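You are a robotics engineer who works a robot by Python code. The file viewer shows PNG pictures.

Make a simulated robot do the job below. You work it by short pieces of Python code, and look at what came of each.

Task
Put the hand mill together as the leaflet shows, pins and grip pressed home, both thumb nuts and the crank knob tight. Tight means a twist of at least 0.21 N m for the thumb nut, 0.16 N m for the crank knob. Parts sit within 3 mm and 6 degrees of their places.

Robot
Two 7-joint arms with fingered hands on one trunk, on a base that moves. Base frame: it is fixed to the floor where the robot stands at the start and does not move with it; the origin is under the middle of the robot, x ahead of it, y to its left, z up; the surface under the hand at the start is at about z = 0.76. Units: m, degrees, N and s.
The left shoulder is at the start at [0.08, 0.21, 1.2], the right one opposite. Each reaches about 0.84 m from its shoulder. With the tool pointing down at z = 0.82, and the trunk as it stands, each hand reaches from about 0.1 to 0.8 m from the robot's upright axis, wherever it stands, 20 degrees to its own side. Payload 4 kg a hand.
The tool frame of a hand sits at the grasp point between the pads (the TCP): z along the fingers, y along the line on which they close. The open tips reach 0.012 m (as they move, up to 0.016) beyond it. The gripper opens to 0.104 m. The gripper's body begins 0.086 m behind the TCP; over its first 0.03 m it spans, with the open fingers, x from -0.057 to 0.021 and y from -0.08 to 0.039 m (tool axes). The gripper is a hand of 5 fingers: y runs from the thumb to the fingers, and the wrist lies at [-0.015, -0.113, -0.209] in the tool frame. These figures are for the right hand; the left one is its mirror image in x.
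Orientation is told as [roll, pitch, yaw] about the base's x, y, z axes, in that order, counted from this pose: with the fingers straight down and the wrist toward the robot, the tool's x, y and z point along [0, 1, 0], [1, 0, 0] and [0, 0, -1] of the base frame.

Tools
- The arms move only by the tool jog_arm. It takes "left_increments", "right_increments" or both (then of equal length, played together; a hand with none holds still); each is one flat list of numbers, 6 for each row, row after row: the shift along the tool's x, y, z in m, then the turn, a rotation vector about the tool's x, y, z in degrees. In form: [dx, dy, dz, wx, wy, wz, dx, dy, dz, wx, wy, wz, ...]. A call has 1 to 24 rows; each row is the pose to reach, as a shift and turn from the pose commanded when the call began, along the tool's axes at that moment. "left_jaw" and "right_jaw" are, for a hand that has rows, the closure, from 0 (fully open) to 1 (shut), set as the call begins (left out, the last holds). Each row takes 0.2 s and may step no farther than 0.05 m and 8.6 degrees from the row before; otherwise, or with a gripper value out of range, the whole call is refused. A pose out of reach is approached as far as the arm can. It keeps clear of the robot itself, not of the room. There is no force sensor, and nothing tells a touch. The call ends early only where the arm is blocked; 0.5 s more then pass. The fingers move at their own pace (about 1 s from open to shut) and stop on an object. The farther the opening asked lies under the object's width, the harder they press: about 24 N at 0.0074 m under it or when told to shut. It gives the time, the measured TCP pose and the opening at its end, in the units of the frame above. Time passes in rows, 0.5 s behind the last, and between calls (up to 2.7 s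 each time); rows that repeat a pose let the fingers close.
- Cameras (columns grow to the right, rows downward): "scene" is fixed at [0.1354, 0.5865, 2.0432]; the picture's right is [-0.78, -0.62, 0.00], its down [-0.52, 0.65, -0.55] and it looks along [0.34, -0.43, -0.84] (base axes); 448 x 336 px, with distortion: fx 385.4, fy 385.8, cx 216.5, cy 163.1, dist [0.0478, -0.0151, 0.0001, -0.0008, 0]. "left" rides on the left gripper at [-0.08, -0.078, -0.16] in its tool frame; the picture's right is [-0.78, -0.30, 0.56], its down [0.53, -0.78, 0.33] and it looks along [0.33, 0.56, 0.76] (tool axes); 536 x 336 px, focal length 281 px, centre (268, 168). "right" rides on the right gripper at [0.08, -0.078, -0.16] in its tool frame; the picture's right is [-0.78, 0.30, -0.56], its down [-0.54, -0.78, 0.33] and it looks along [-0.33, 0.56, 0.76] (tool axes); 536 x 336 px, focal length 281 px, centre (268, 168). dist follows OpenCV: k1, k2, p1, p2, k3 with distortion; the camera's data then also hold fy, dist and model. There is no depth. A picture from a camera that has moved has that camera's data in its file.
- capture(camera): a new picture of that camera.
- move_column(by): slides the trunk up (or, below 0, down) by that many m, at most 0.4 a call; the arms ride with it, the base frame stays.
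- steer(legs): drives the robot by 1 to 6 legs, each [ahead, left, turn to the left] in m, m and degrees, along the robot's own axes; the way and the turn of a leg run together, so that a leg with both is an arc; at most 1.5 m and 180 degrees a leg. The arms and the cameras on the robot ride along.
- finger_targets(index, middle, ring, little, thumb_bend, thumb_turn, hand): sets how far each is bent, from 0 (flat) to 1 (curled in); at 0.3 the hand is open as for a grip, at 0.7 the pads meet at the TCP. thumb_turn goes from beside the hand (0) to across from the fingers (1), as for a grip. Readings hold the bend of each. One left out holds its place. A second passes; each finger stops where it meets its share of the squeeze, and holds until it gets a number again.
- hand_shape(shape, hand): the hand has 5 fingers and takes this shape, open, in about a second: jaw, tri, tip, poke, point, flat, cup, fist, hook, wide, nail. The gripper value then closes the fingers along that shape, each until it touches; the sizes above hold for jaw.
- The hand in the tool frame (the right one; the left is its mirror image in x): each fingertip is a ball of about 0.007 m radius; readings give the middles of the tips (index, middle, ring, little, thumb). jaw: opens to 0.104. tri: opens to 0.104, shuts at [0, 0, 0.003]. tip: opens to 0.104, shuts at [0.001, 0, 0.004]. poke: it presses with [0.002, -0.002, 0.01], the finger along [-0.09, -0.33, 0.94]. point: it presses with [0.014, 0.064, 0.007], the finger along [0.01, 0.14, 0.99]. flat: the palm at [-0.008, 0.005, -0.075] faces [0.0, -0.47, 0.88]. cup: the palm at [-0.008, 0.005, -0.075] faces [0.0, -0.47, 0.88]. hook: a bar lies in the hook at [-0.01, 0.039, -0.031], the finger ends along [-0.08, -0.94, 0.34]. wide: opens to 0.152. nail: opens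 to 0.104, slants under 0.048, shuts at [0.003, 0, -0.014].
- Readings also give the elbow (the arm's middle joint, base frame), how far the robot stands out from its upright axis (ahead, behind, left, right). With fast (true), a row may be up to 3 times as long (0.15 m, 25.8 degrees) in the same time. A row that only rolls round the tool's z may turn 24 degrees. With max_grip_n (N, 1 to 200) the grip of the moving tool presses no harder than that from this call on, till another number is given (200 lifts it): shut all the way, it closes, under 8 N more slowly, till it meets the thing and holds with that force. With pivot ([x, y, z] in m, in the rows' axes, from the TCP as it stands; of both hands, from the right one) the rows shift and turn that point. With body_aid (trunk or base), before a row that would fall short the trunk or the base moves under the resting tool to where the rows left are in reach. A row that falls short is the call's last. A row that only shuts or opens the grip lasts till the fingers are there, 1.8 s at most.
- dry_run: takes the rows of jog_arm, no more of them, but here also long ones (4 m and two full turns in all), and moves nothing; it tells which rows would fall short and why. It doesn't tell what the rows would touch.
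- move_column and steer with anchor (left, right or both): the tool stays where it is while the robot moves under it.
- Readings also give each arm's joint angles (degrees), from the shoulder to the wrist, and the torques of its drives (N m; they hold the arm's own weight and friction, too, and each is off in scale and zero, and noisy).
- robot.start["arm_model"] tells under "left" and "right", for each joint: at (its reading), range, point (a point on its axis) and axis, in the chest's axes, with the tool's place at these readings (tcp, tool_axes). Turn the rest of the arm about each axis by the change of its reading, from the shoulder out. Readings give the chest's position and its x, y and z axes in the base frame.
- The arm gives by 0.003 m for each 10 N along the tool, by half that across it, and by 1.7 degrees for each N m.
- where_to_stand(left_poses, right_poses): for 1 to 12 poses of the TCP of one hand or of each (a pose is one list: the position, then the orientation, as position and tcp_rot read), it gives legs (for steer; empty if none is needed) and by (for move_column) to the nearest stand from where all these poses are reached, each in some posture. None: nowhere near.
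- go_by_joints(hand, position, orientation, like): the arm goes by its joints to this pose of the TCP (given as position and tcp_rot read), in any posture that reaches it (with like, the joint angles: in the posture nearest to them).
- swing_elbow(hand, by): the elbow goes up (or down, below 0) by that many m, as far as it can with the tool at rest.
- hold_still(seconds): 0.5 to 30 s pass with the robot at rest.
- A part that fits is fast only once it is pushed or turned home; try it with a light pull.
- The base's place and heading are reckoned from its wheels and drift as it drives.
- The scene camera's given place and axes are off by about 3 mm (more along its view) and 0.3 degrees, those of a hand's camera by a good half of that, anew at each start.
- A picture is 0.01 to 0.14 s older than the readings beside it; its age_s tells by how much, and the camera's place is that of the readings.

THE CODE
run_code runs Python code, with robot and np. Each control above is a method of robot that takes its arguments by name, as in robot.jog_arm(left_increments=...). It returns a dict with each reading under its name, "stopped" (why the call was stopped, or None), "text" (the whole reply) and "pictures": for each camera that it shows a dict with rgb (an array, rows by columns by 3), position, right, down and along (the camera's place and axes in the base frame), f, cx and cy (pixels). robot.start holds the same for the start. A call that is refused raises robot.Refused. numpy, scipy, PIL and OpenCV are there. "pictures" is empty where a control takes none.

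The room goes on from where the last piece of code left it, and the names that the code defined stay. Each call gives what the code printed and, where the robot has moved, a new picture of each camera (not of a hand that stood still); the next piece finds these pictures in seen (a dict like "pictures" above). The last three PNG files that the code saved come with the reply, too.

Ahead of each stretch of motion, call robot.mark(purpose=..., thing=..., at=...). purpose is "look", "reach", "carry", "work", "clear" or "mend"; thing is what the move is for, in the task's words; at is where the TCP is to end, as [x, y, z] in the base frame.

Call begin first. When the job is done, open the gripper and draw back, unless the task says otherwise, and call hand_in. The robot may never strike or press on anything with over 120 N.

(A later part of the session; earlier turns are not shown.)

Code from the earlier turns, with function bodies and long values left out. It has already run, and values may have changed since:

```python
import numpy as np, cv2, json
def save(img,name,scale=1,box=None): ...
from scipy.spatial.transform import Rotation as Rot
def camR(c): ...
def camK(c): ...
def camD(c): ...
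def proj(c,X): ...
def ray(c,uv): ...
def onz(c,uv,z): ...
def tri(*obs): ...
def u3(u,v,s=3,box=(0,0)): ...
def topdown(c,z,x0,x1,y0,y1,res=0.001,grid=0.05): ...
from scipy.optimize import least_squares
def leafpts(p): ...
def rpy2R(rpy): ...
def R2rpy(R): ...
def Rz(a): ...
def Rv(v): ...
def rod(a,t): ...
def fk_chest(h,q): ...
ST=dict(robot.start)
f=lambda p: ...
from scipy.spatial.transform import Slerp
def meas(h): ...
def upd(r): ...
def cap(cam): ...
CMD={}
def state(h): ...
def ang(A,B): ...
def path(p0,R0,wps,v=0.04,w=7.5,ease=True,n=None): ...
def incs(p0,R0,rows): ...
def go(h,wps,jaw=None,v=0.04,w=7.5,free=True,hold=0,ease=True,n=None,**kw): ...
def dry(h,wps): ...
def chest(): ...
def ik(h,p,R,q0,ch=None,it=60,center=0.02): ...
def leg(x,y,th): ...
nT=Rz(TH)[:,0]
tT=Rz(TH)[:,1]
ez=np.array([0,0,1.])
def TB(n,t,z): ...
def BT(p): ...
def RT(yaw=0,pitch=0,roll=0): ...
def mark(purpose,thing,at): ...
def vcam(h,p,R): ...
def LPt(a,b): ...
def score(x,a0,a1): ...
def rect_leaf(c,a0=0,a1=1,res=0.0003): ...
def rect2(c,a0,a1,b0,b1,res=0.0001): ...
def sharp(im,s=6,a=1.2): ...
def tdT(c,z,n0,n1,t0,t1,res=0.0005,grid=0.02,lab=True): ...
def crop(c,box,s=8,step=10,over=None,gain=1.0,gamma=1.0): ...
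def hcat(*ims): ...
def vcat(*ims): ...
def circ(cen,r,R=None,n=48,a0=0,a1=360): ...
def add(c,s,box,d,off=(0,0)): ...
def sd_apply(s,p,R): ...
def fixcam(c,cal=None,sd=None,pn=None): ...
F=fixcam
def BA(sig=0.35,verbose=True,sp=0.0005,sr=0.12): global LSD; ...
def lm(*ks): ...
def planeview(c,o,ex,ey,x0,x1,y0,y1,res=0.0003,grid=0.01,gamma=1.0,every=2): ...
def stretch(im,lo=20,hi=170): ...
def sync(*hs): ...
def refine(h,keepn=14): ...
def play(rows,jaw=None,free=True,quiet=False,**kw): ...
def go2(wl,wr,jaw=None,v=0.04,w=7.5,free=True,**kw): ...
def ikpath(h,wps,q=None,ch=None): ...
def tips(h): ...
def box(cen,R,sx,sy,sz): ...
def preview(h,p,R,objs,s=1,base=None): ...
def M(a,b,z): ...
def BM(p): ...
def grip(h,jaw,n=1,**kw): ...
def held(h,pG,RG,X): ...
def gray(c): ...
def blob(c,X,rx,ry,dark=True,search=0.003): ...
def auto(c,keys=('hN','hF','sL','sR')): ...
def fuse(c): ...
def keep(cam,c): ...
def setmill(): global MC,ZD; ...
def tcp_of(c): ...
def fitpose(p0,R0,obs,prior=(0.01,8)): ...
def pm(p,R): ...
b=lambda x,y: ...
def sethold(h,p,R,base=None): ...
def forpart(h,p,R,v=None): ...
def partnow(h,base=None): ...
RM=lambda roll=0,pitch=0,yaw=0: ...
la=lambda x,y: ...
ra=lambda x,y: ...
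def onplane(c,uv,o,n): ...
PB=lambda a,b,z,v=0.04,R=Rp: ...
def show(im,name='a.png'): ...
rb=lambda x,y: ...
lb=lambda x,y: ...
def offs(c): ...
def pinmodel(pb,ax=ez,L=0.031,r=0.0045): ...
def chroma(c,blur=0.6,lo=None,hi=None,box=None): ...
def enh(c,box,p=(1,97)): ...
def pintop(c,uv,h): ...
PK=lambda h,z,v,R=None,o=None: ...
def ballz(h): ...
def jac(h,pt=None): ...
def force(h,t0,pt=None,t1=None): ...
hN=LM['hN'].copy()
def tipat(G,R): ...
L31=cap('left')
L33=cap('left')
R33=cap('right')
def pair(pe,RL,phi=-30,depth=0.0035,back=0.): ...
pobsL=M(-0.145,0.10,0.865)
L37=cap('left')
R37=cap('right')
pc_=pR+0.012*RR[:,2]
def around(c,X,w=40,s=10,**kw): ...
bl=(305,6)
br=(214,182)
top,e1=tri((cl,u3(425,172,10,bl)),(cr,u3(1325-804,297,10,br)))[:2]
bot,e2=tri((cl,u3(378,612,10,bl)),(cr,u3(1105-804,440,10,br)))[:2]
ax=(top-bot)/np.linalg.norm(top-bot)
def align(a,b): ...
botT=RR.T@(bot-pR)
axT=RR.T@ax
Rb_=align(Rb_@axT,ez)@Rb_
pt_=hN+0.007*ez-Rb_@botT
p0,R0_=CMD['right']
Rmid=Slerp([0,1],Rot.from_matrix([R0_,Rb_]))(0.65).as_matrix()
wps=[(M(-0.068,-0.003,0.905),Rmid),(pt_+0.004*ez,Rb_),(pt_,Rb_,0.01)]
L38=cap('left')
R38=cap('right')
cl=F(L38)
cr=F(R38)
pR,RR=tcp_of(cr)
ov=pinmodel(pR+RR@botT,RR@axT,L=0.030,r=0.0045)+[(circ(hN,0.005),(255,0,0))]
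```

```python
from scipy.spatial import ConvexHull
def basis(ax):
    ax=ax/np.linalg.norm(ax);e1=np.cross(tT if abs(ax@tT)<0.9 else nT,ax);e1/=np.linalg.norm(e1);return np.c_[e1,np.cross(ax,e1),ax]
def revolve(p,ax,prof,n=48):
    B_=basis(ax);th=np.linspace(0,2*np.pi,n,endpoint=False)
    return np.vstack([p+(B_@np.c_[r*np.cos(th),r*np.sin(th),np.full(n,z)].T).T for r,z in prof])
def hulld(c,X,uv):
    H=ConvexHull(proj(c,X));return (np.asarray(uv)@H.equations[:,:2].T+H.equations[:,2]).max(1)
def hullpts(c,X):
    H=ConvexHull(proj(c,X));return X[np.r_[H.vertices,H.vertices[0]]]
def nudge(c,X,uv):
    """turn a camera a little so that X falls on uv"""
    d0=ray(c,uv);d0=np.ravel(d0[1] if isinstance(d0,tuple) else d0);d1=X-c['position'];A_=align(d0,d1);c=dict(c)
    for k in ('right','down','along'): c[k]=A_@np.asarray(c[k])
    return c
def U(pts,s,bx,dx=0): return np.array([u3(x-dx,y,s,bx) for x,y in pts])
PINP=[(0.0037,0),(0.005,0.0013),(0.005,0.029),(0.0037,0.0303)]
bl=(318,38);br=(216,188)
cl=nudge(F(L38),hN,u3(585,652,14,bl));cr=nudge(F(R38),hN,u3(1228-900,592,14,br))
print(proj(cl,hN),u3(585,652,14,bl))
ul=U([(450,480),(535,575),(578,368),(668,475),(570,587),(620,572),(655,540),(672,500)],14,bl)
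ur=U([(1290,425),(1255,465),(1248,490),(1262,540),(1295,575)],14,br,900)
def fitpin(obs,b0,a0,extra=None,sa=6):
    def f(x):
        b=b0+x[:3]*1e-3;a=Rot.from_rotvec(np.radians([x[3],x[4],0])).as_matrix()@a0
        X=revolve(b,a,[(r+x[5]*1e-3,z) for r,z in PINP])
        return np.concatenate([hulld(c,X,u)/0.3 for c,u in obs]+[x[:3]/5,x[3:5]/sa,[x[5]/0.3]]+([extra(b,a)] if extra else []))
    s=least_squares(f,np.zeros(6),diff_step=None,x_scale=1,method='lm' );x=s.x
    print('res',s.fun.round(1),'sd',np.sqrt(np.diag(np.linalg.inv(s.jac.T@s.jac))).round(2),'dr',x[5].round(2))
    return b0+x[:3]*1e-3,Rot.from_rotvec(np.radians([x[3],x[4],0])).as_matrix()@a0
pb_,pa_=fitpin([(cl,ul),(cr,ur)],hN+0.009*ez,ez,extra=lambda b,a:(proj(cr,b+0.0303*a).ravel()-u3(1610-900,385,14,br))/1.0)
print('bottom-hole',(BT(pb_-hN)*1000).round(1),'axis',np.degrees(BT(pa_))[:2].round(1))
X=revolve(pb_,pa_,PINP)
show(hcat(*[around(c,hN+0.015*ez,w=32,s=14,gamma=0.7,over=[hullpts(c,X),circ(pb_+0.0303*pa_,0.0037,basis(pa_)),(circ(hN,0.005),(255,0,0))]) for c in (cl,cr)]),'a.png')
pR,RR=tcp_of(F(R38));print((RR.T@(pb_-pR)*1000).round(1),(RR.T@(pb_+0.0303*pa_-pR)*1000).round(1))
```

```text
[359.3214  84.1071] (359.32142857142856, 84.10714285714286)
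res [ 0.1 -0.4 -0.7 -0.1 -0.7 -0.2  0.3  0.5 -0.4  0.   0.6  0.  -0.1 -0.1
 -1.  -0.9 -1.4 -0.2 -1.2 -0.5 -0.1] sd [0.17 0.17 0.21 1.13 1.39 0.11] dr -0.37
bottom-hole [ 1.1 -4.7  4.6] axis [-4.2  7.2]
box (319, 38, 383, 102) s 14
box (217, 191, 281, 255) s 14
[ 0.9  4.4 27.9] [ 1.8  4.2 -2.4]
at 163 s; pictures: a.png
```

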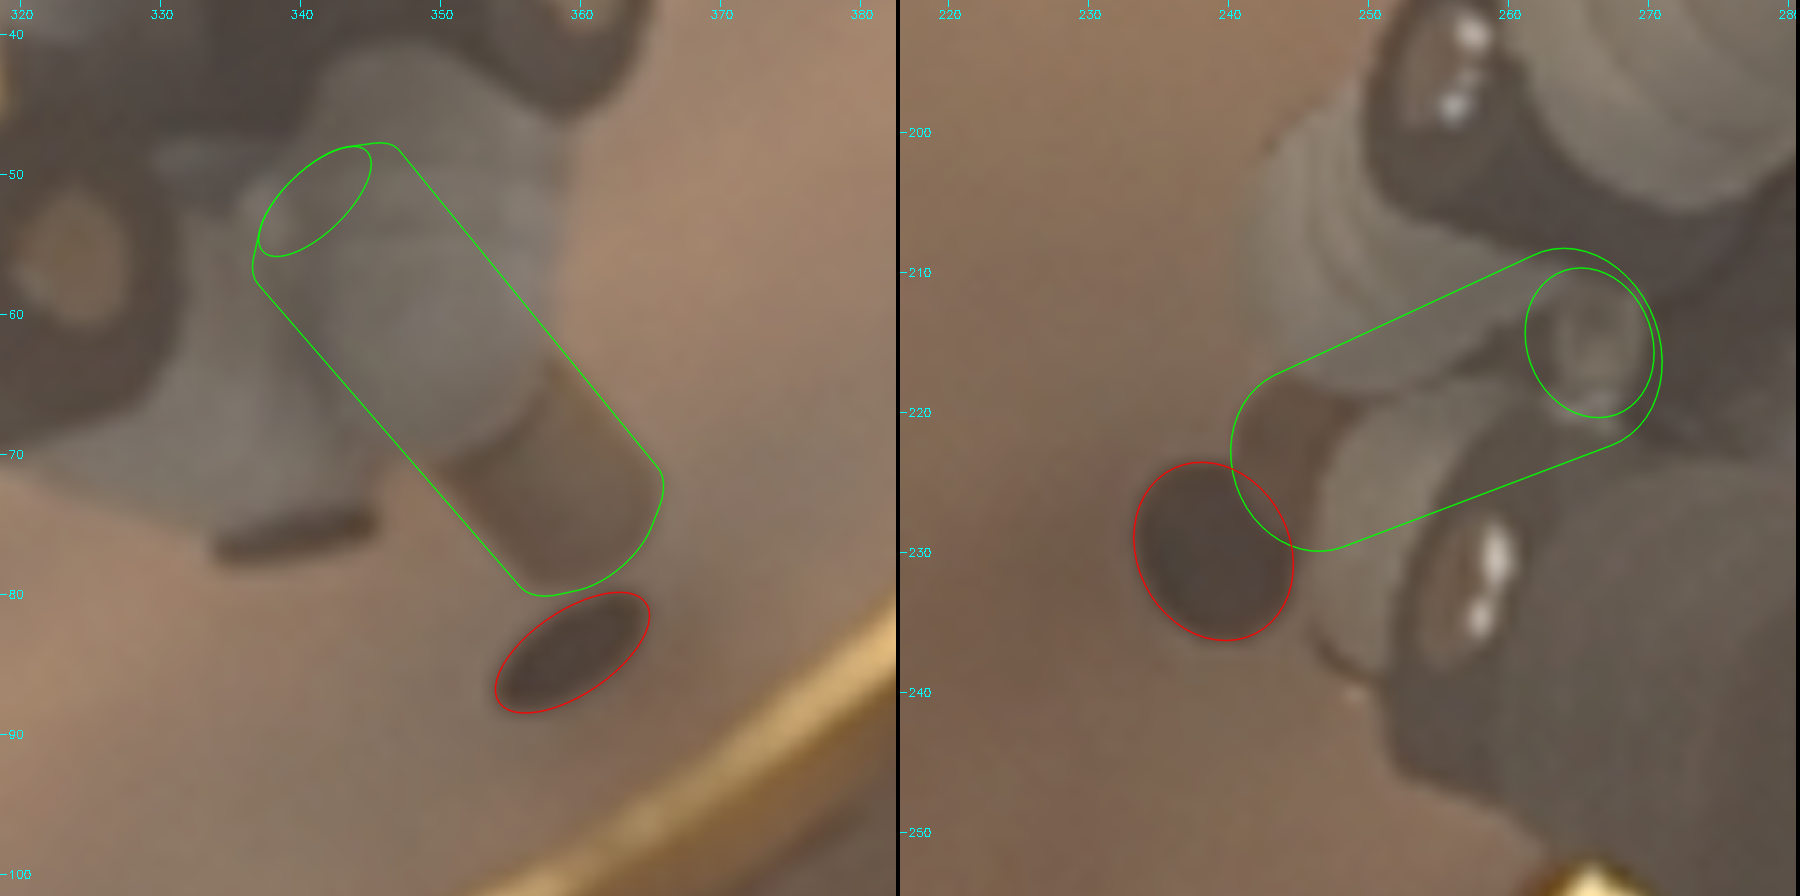

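```python
Rpin_=align(ez,pa_)
sethold('right',pb_,Rpin_)
go('right',[forpart('right',hN+0.0022*ez,np.eye(3))],v=0.005,w=3,free=False)
print(ST['right_fingertips'])
L39=cap('left');R39=cap('right');cl=F(L39);cr=F(R39)
bl=(324,48);br=(216,196)
show(hcat(crop(cl,bl+(bl[0]+52,bl[1]+52),s=18,gamma=0.7),crop(cr,br+(br[0]+60,br[1]+52),s=18,gamma=0.7)),'b.png')
print(proj(cl,hN),proj(cr,hN))
```

```text
right T [0.5774 0.2438 0.8845] w 0.0 err mm [ 0.5  0.5 -0.6] deg [-0.1 -0.4  0.2] t 164.2
[[0.01, 0.0052, 0.0048], [-0.0094, -0.0013, 0.0024], [-0.0242, -0.0032, -0.0652], [-0.0367, -0.0054, -0.071], [-0.0002, -0.0061, 0.0018]]
pic 99 left
pic 100 right
scaled 0.988
[358.6682  83.8705] [244.0447 223.7864]
at 164 s; pictures: scene, right, b.png
```

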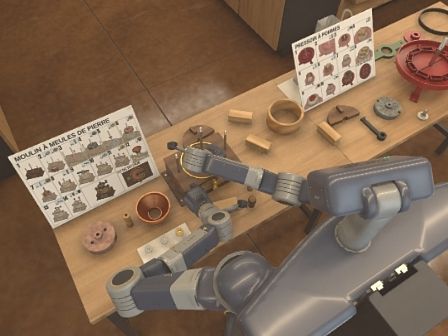

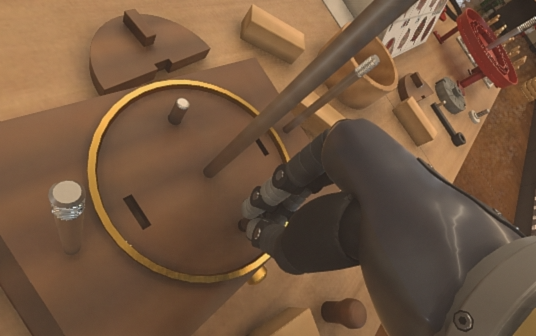

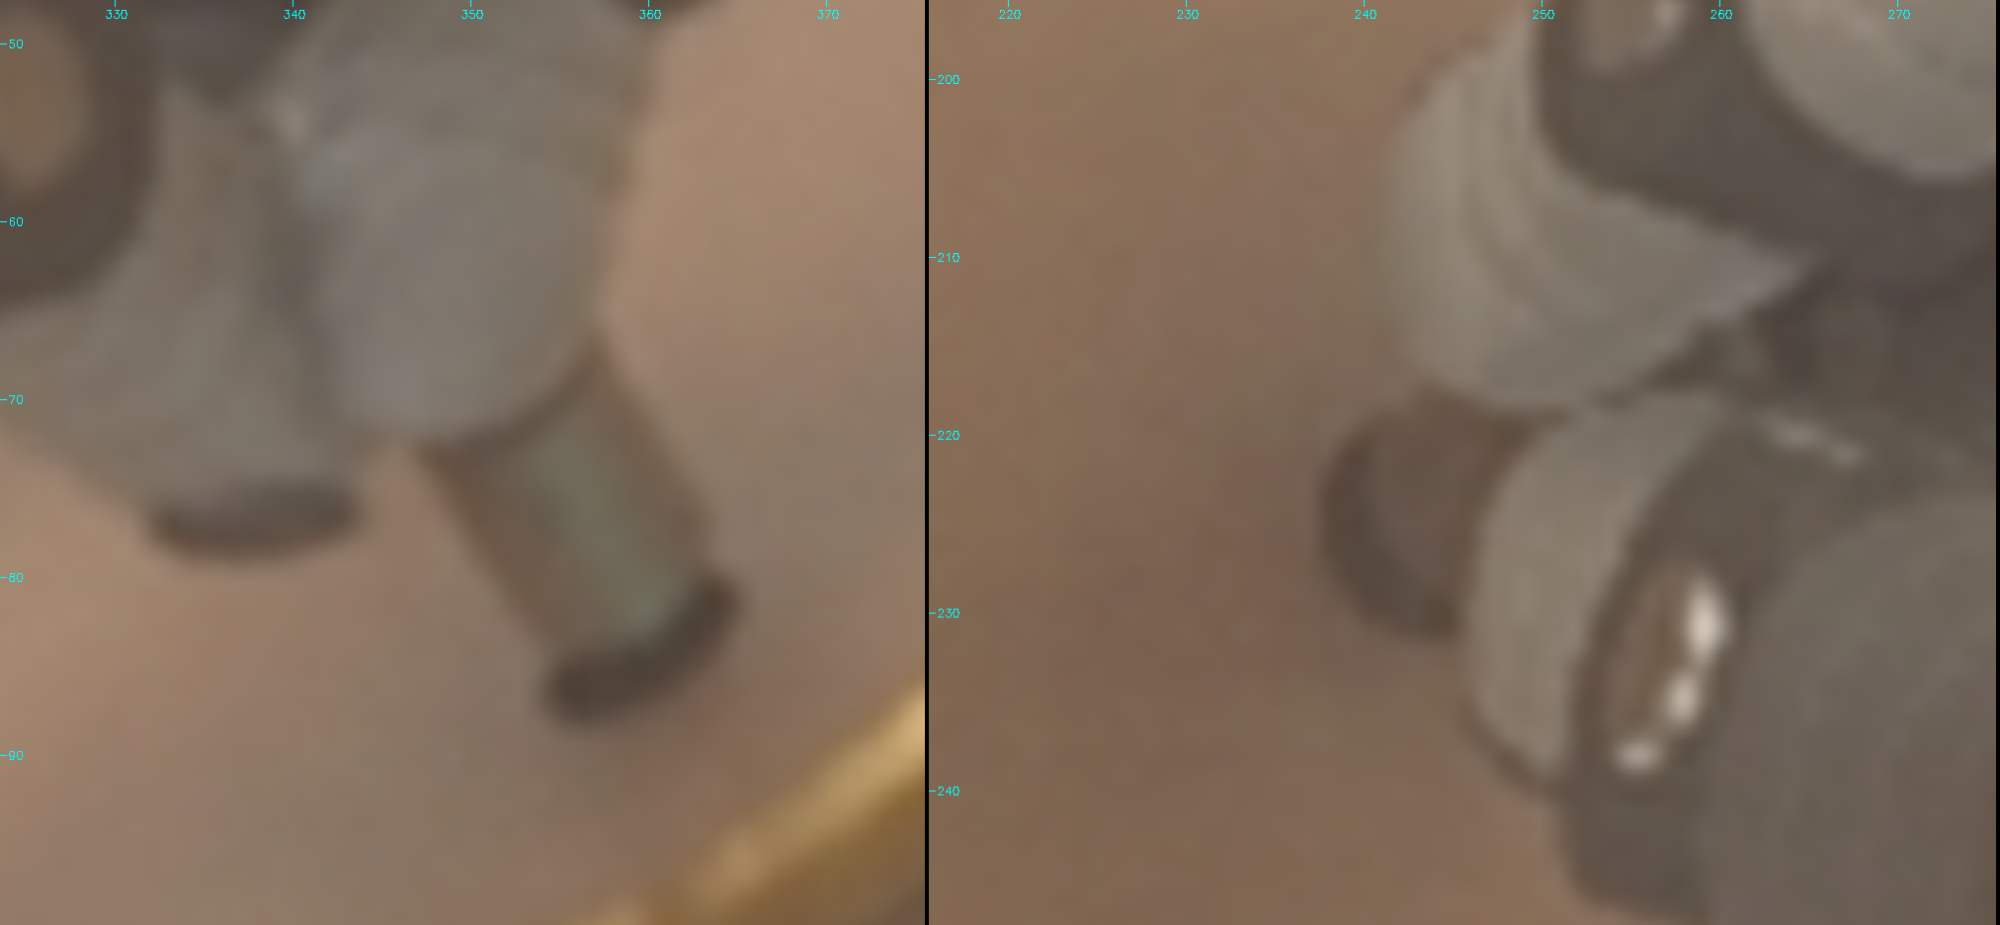

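```python
s_=18*0.988
def nudge_circ(c,cen,r,uv,R=None):
    X=circ(cen,r,R);u0=proj(c,cen).ravel()
    s=least_squares(lambda d:hulld(c,X,uv-d),np.zeros(2));print('circ res',s.fun.round(2),'shift',s.x.round(2))
    return nudge(c,cen,u0+s.x)
cl=nudge_circ(F(L39),hN,0.005,U([(545,690),(575,722),(640,705),(700,665),(740,605),(720,572)],s_,bl))
cr=nudge_circ(F(R39),hN,0.005,U([(1320,500),(1335,450),(1335,575),(1380,620),(1440,638),(1375,413)],s_,br,929))
ul=U([(420,460),(530,645),(603,340),(705,500),(575,657),(640,645),(680,615),(705,560)],s_,bl)
ur=U([(1368,480),(1378,535),(1410,578),(1440,598),(1385,420),(1420,390)],s_,br,929)
pb_,pa_=fitpin([(cl,ul),(cr,ur)],hN+0.002*ez,ez,sa=3)
print('bottom-hole',(BT(pb_-hN)*1000).round(1),'axis',np.degrees(BT(pa_))[:2].round(1))
X=revolve(pb_,pa_,PINP)
show(hcat(*[around(c,hN+0.015*ez,w=32,s=14,gamma=0.7,over=[hullpts(c,X),circ(pb_+0.0303*pa_,0.0037,basis(pa_)),(circ(hN,0.005),(255,0,0))]) for c in (cl,cr)]),'a.png')
```

```text
circ res [-0.04  0.05 -0.07 -0.04  0.04 -0.04] shift [ 0.9  -0.08]
circ res [-0.03  0.04  0.01 -0.09  0.19  0.1 ] shift [-0.81  0.99]
res [-0.7  0.3 -0.5  0.7  0.   0.5  0.4 -1.  -0.2  0.  -0.1  0.1  0.1  0.
 -0.  -0.1  0.   0.1  0.1 -0.6] sd [0.2  0.15 0.21 1.49 2.61 0.1 ] dr -0.17
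bottom-hole [ 0.2 -0.7  2. ] axis [ 0.2 -0.1]
box (319, 38, 383, 102) s 14
box (220, 188, 284, 252) s 14
at 164 s; pictures: a.png
```

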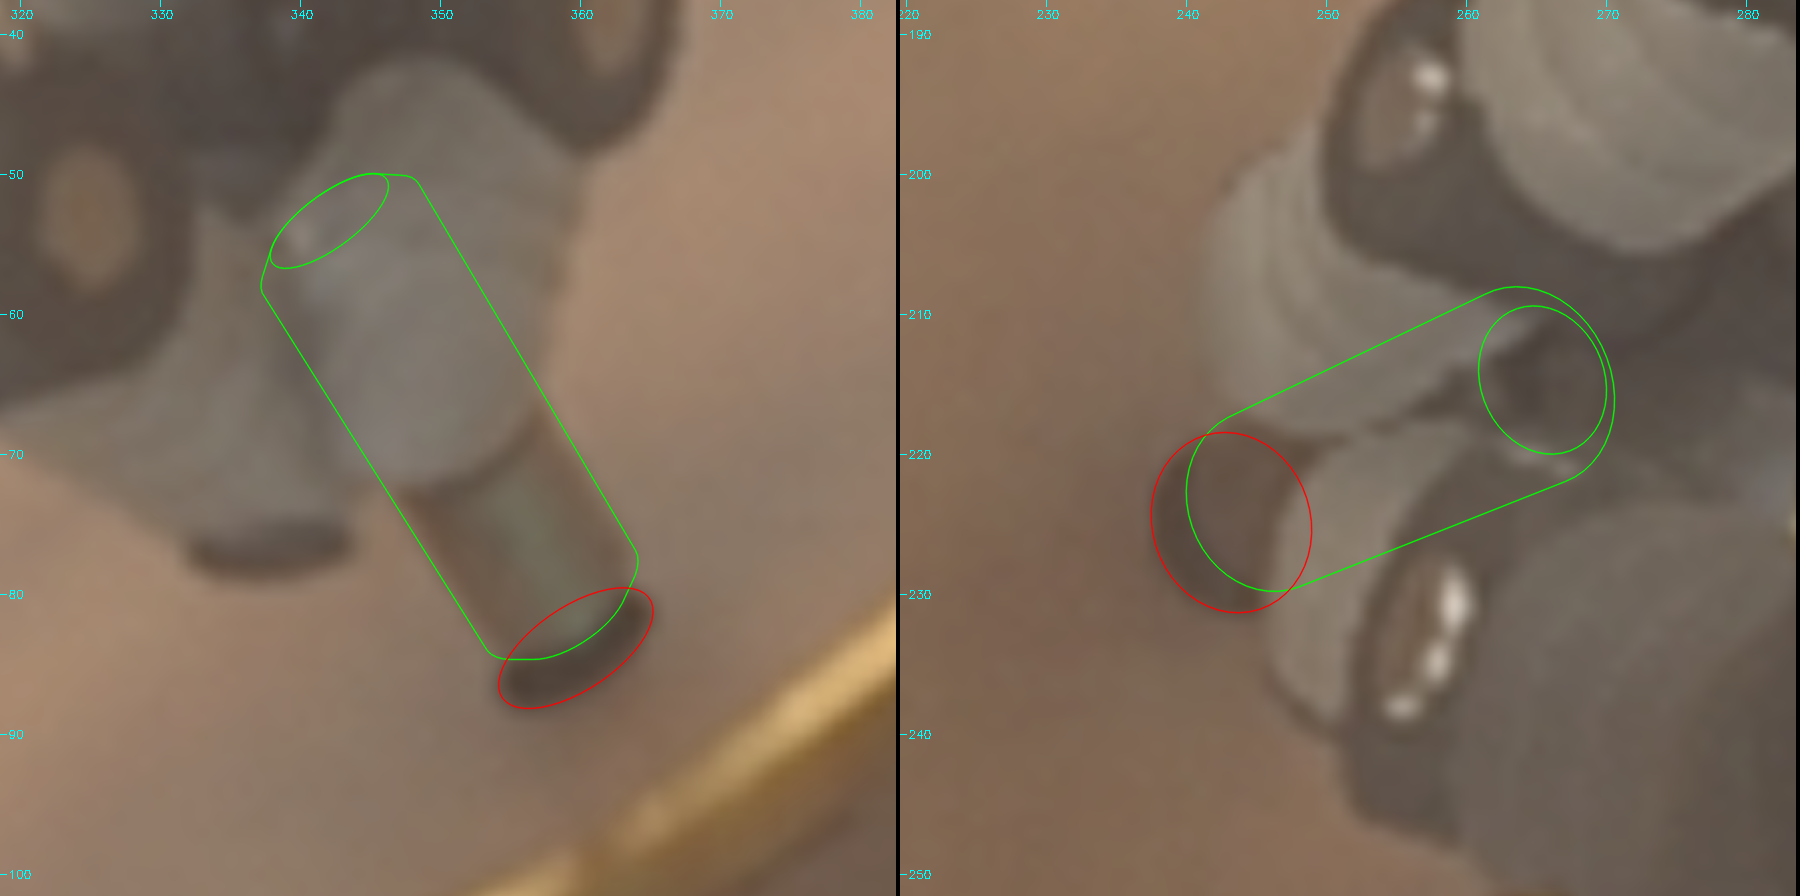

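```python
sethold('right',pb_,np.eye(3))
T0=np.array(ST['right_joint torques'])
mark('work','pin',forpart('right',hN-0.006*ez,np.eye(3))[0])
go('right',[forpart('right',hN+0.0008*ez,np.eye(3),0.002),forpart('right',hN-0.006*ez,np.eye(3),0.002)],v=0.002,w=3,free=False)
print(ST['right_fingertips'],force('right',T0))
L40=cap('left');R40=cap('right');cl=F(L40);cr=F(R40)
show(hcat(crop(cl,bl+(bl[0]+52,bl[1]+52),s=16,gamma=0.7),crop(cr,br+(br[0]+60,br[1]+52),s=16,gamma=0.7)),'b.png')
```

```text
right T [0.5766 0.2458 0.8787] w 0.0 err mm [-0.1  1.8  1.6] deg [-0.   0.1  0.2] t 165.9
[[0.0093, 0.0016, 0.0039], [-0.0104, -0.0013, 0.0018], [-0.0242, -0.0032, -0.0652], [-0.0367, -0.0054, -0.071], [0.0001, -0.0038, 0.0023]] (array([ 1.1, -0.8, -3.9]), array([ 0.6,  0.8, -0.4, -0.3,  0.1, -0. ,  0. ]))
pic 101 left
pic 102 right
at 166 s; pictures: scene, right, b.png
```

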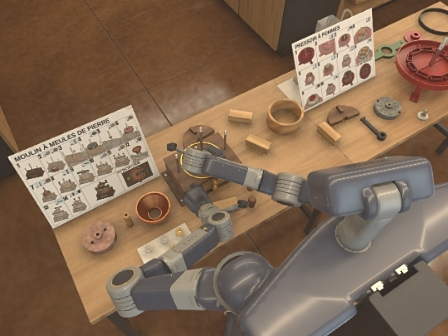

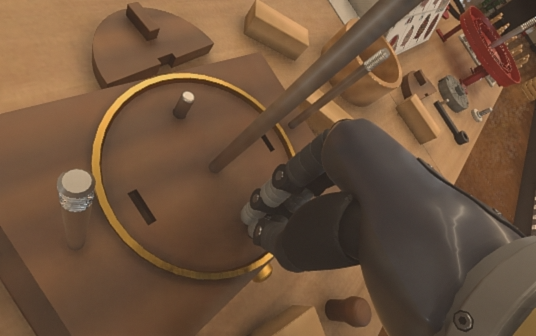

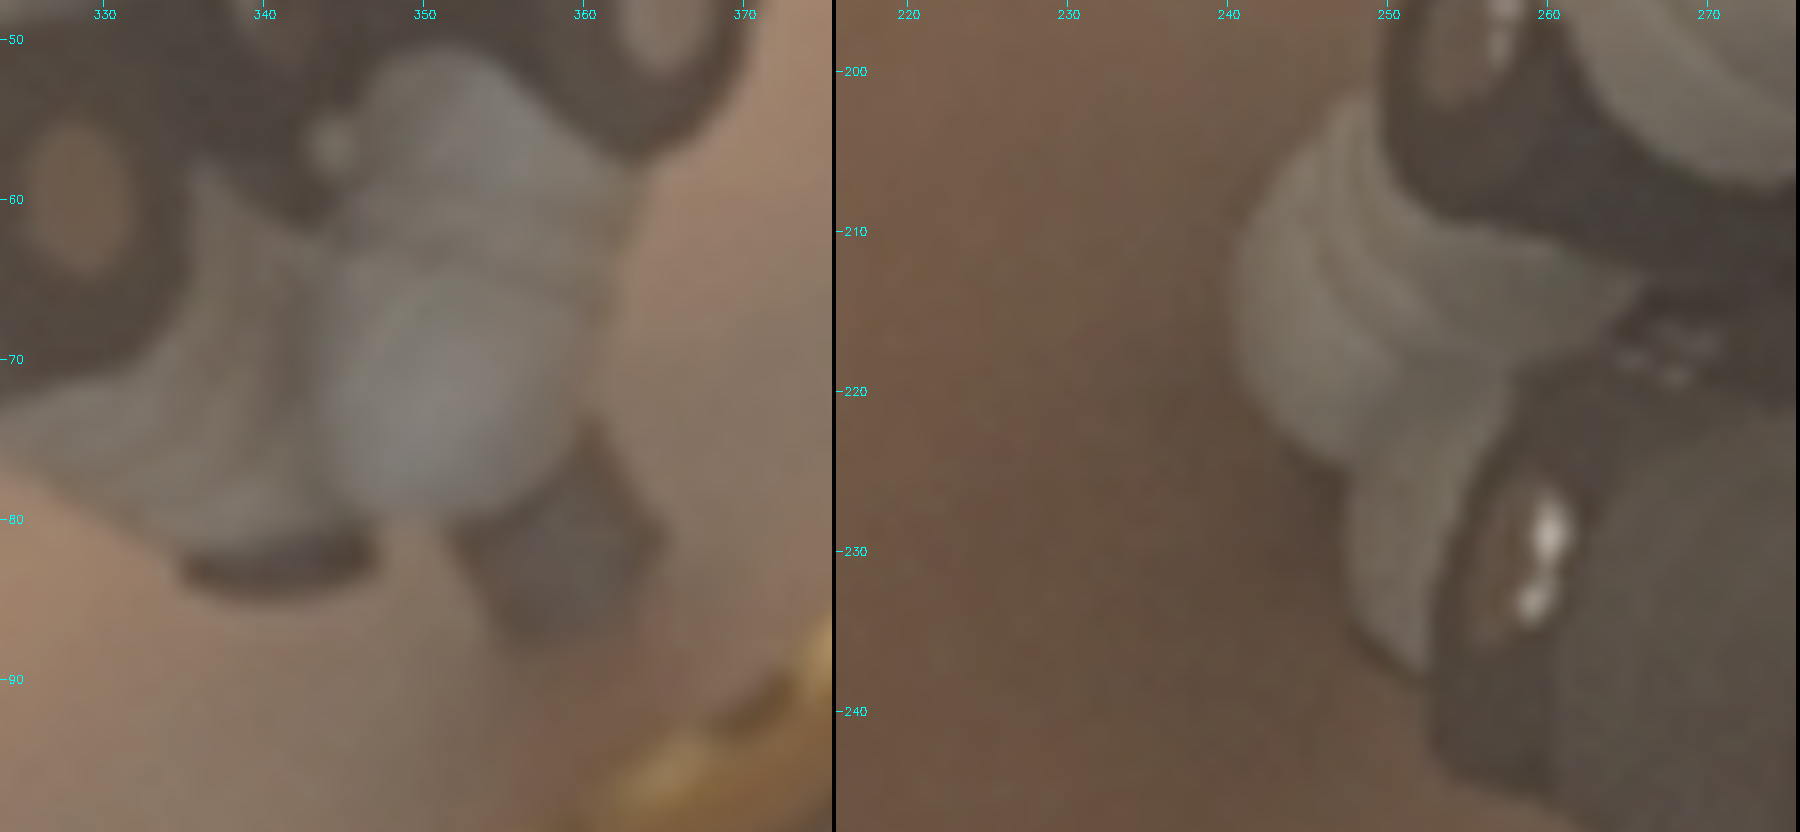

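```python
p0,R0_=CMD['right']
go('right',[(p0-0.0045*ez,R0_)],v=0.002,w=3,free=False)
print(ST['right_fingertips'],force('right',T0))
L41=cap('left');R41=cap('right');cl=F(L41);cr=F(R41)
show(hcat(crop(F(L40),bl+(bl[0]+52,bl[1]+52),s=16,gamma=0.7),crop(cl,bl+(bl[0]+52,bl[1]+52),s=16,gamma=0.7)),'a.png')
show(hcat(crop(F(R40),br+(br[0]+80,br[1]+52),s=12,gamma=0.6),crop(cr,br+(br[0]+80,br[1]+52),s=12,gamma=0.6)),'b.png')
```

```text
right T [0.5755 0.2466 0.8749] w 0.0 err mm [-1.2  2.5  2.3] deg [0.  0.  0.3] t 167.0
[[0.0078, -0.0028, 0.0029], [-0.0104, -0.0013, 0.0018], [-0.0242, -0.0032, -0.0652], [-0.0367, -0.0054, -0.071], [0.0001, -0.0025, 0.001]] (array([ 2.2, -3.4, -7.1]), array([-0.1,  0.2, -0.6, -0.3,  0. , -0. ,  0. ]))
pic 103 left
pic 104 right
at 167 s; pictures: scene, right, a.png, b.png
```

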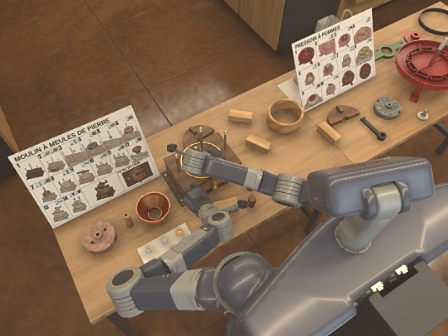

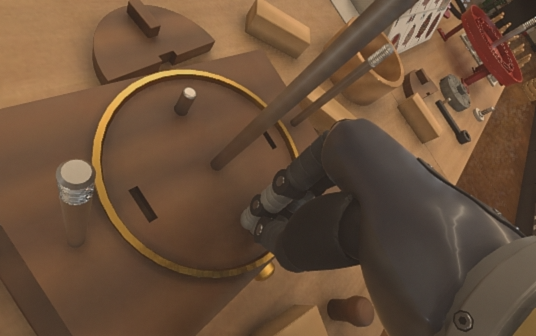

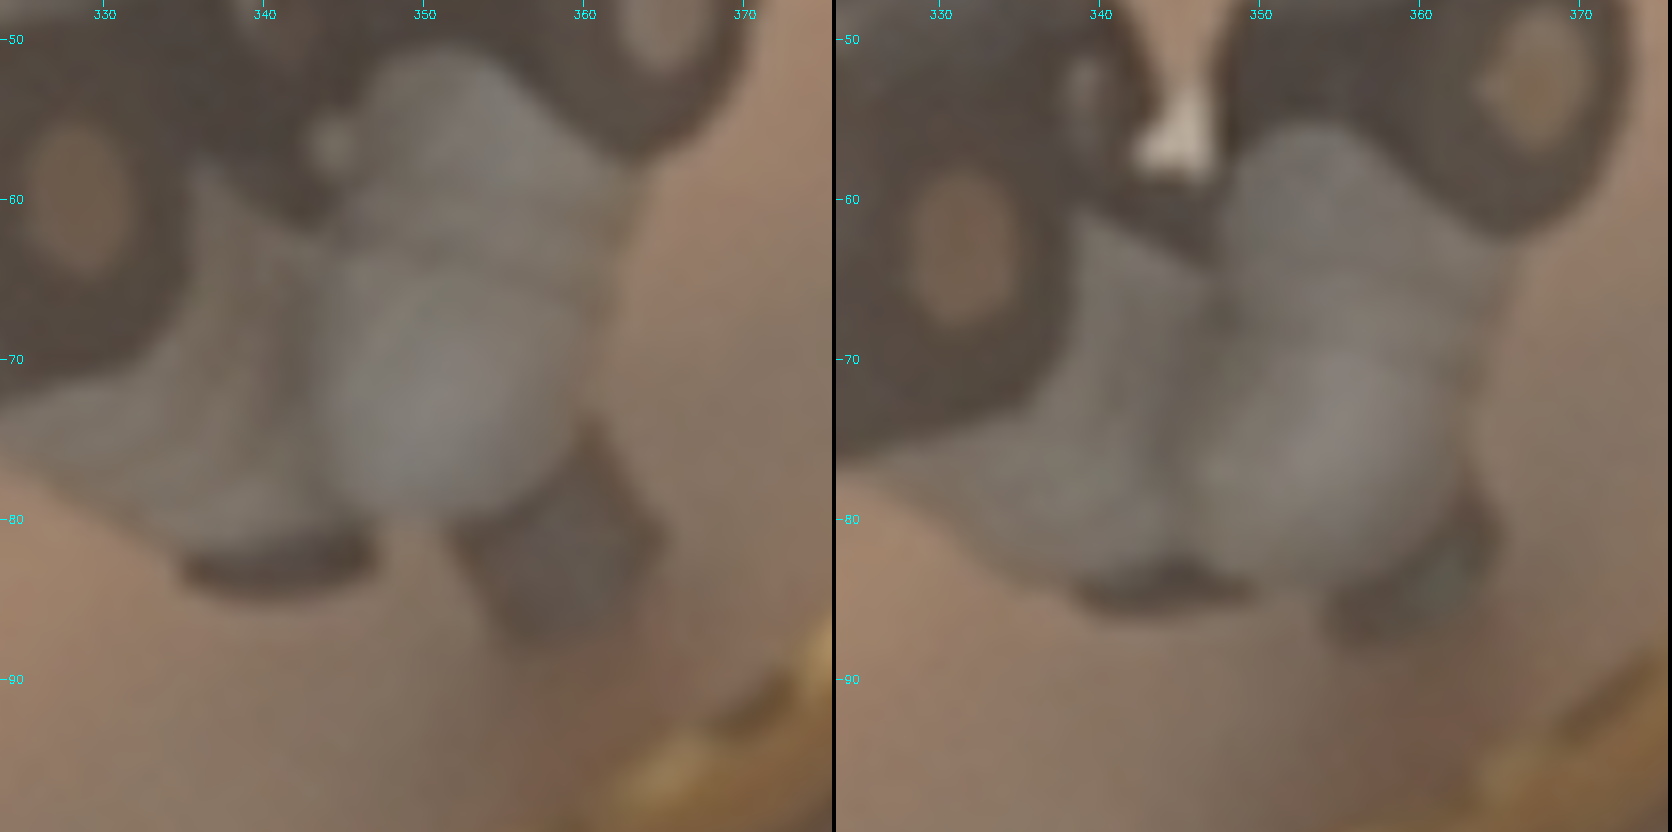

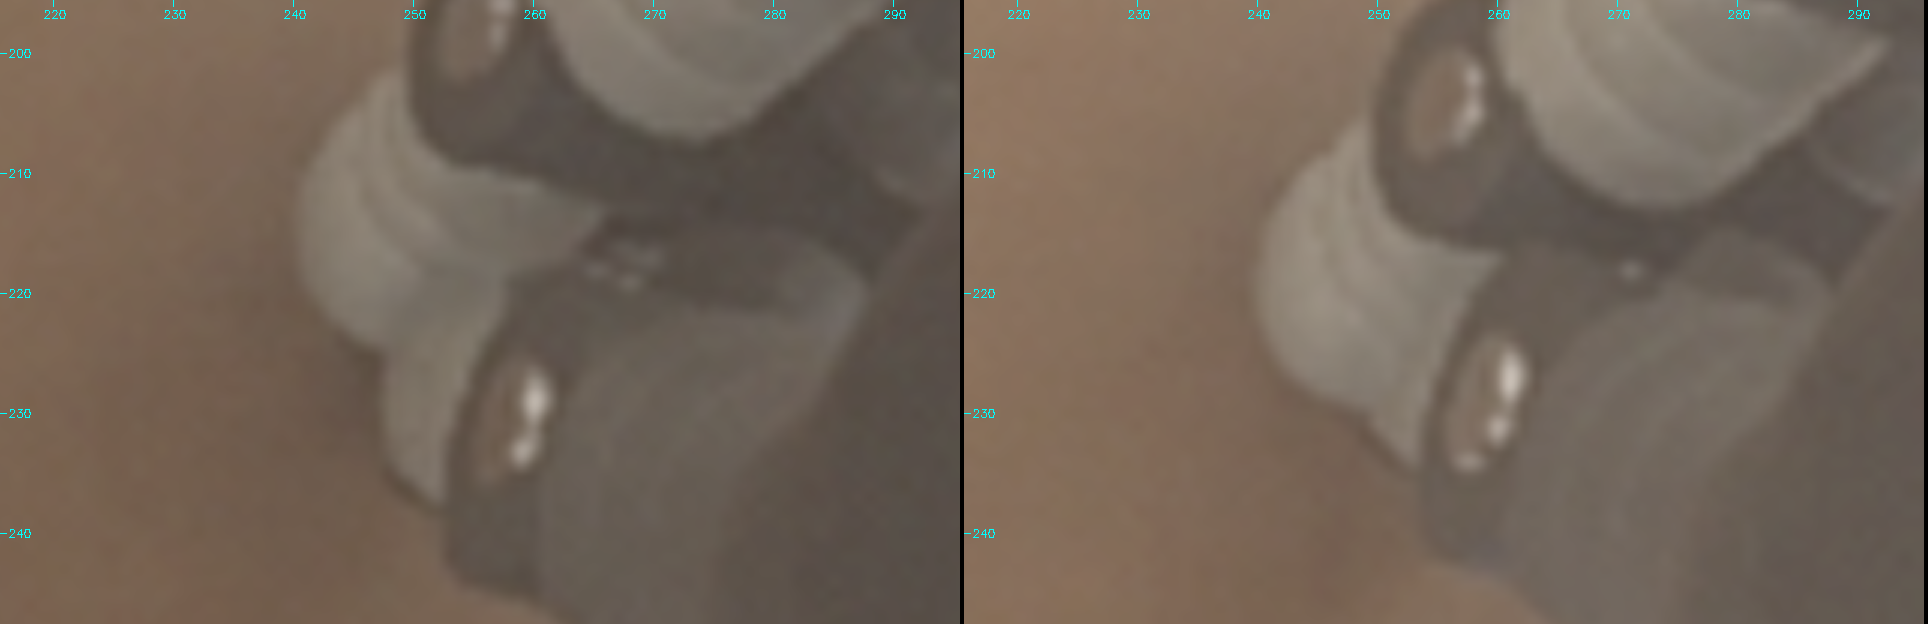

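```python
p0,R0_=CMD['right']
mark('clear','pin',p0+0.03*ez)
grip('right',0.72,n=2)
L42=cap('left')
show(crop(F(L42),(300,20,400,110),s=10,gamma=0.7),'a.png')
```

```text
right grip w 0.0275 bend [0.58, 0.59, 0.95, 0.96, 0.59, 1.0] err [-1.   0.  -0.6] t 168.7
[[ 0.0085  0.0211  0.0049]
 [-0.009   0.0214  0.0038]
 [-0.0255 -0.007  -0.0558]
 [-0.0363 -0.008  -0.0609]
 [-0.0001 -0.0232  0.003 ]]
pic 105 left
at 169 s; pictures: scene, right, a.png
```

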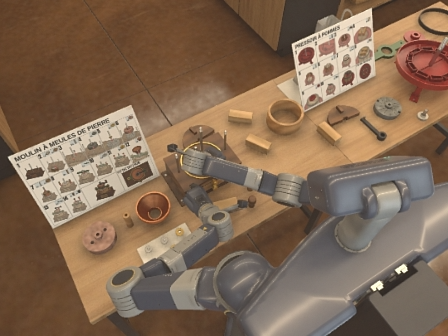

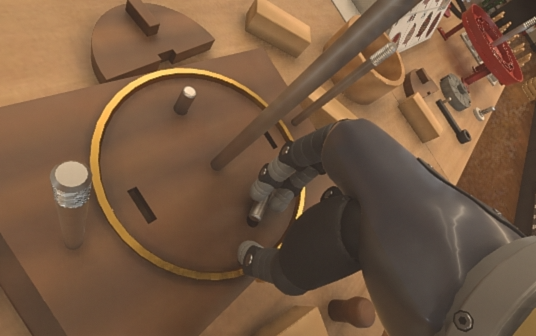

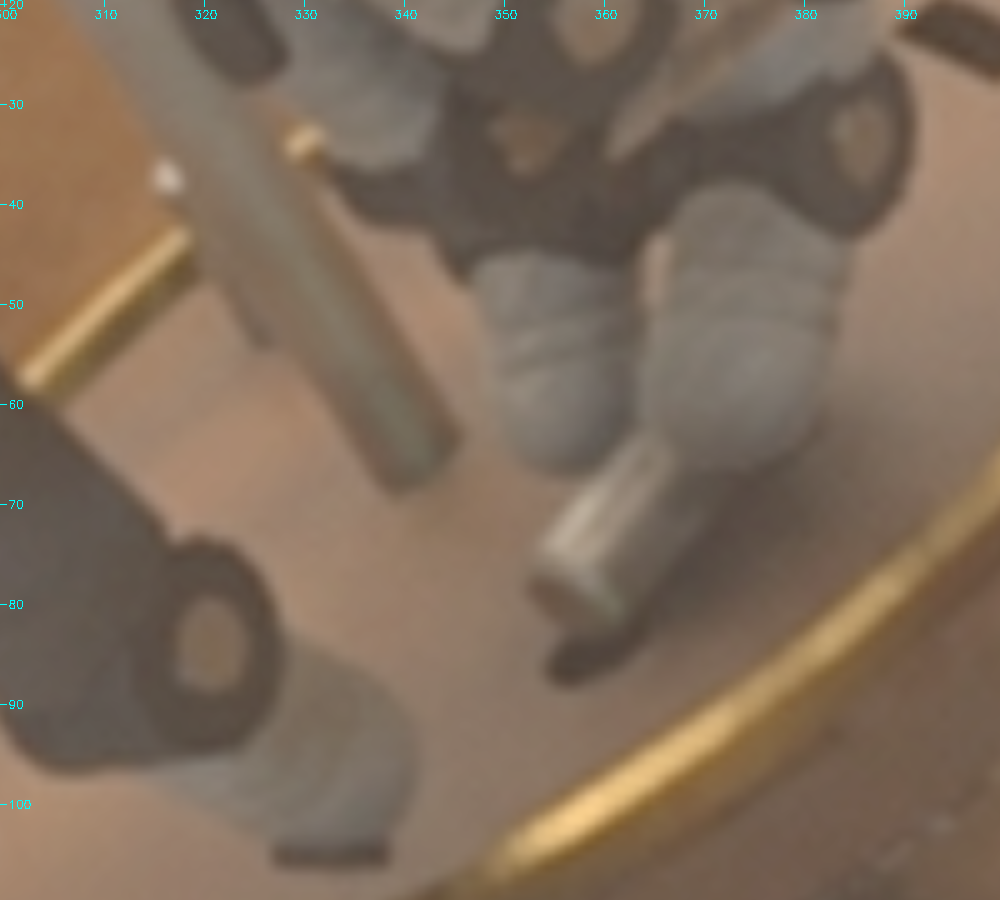

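```python
R42=cap('right');cl=F(L42);cr=F(R42)
show(hcat(crop(cl,(335,45,395,100),s=16,gamma=0.7),crop(cr,(230,180,290,235),s=16,gamma=0.7)),'a.png')
print(BM(tips('right').mean(0)) if False else [BM(np.array(CMD['right'][0])+CMD['right'][1]@np.array(t_)).round(4) for t_ in ST['right_fingertips']])
show(hcat(cv2.resize(L33['rgb'],None,fx=1.8,fy=1.8),cv2.resize(L31['rgb'],None,fx=1.8,fy=1.8)),'b.png')
show(hcat(crop(L33,(230,170,310,250),s=12,gamma=0.7),crop(R33,(0,0,536,336),s=1.8,step=50,gamma=0.7)),'c.png')
```

```text
pic 106 right
[array([-0.0341, -0.0102,  0.8679]), array([-0.0493, -0.019 ,  0.8684]), array([-0.0791, -0.0036,  0.9276]), array([-0.0891, -0.0081,  0.9323]), array([-0.0633,  0.0242,  0.8697])]
at 169 s; pictures: a.png, b.png, c.png
```

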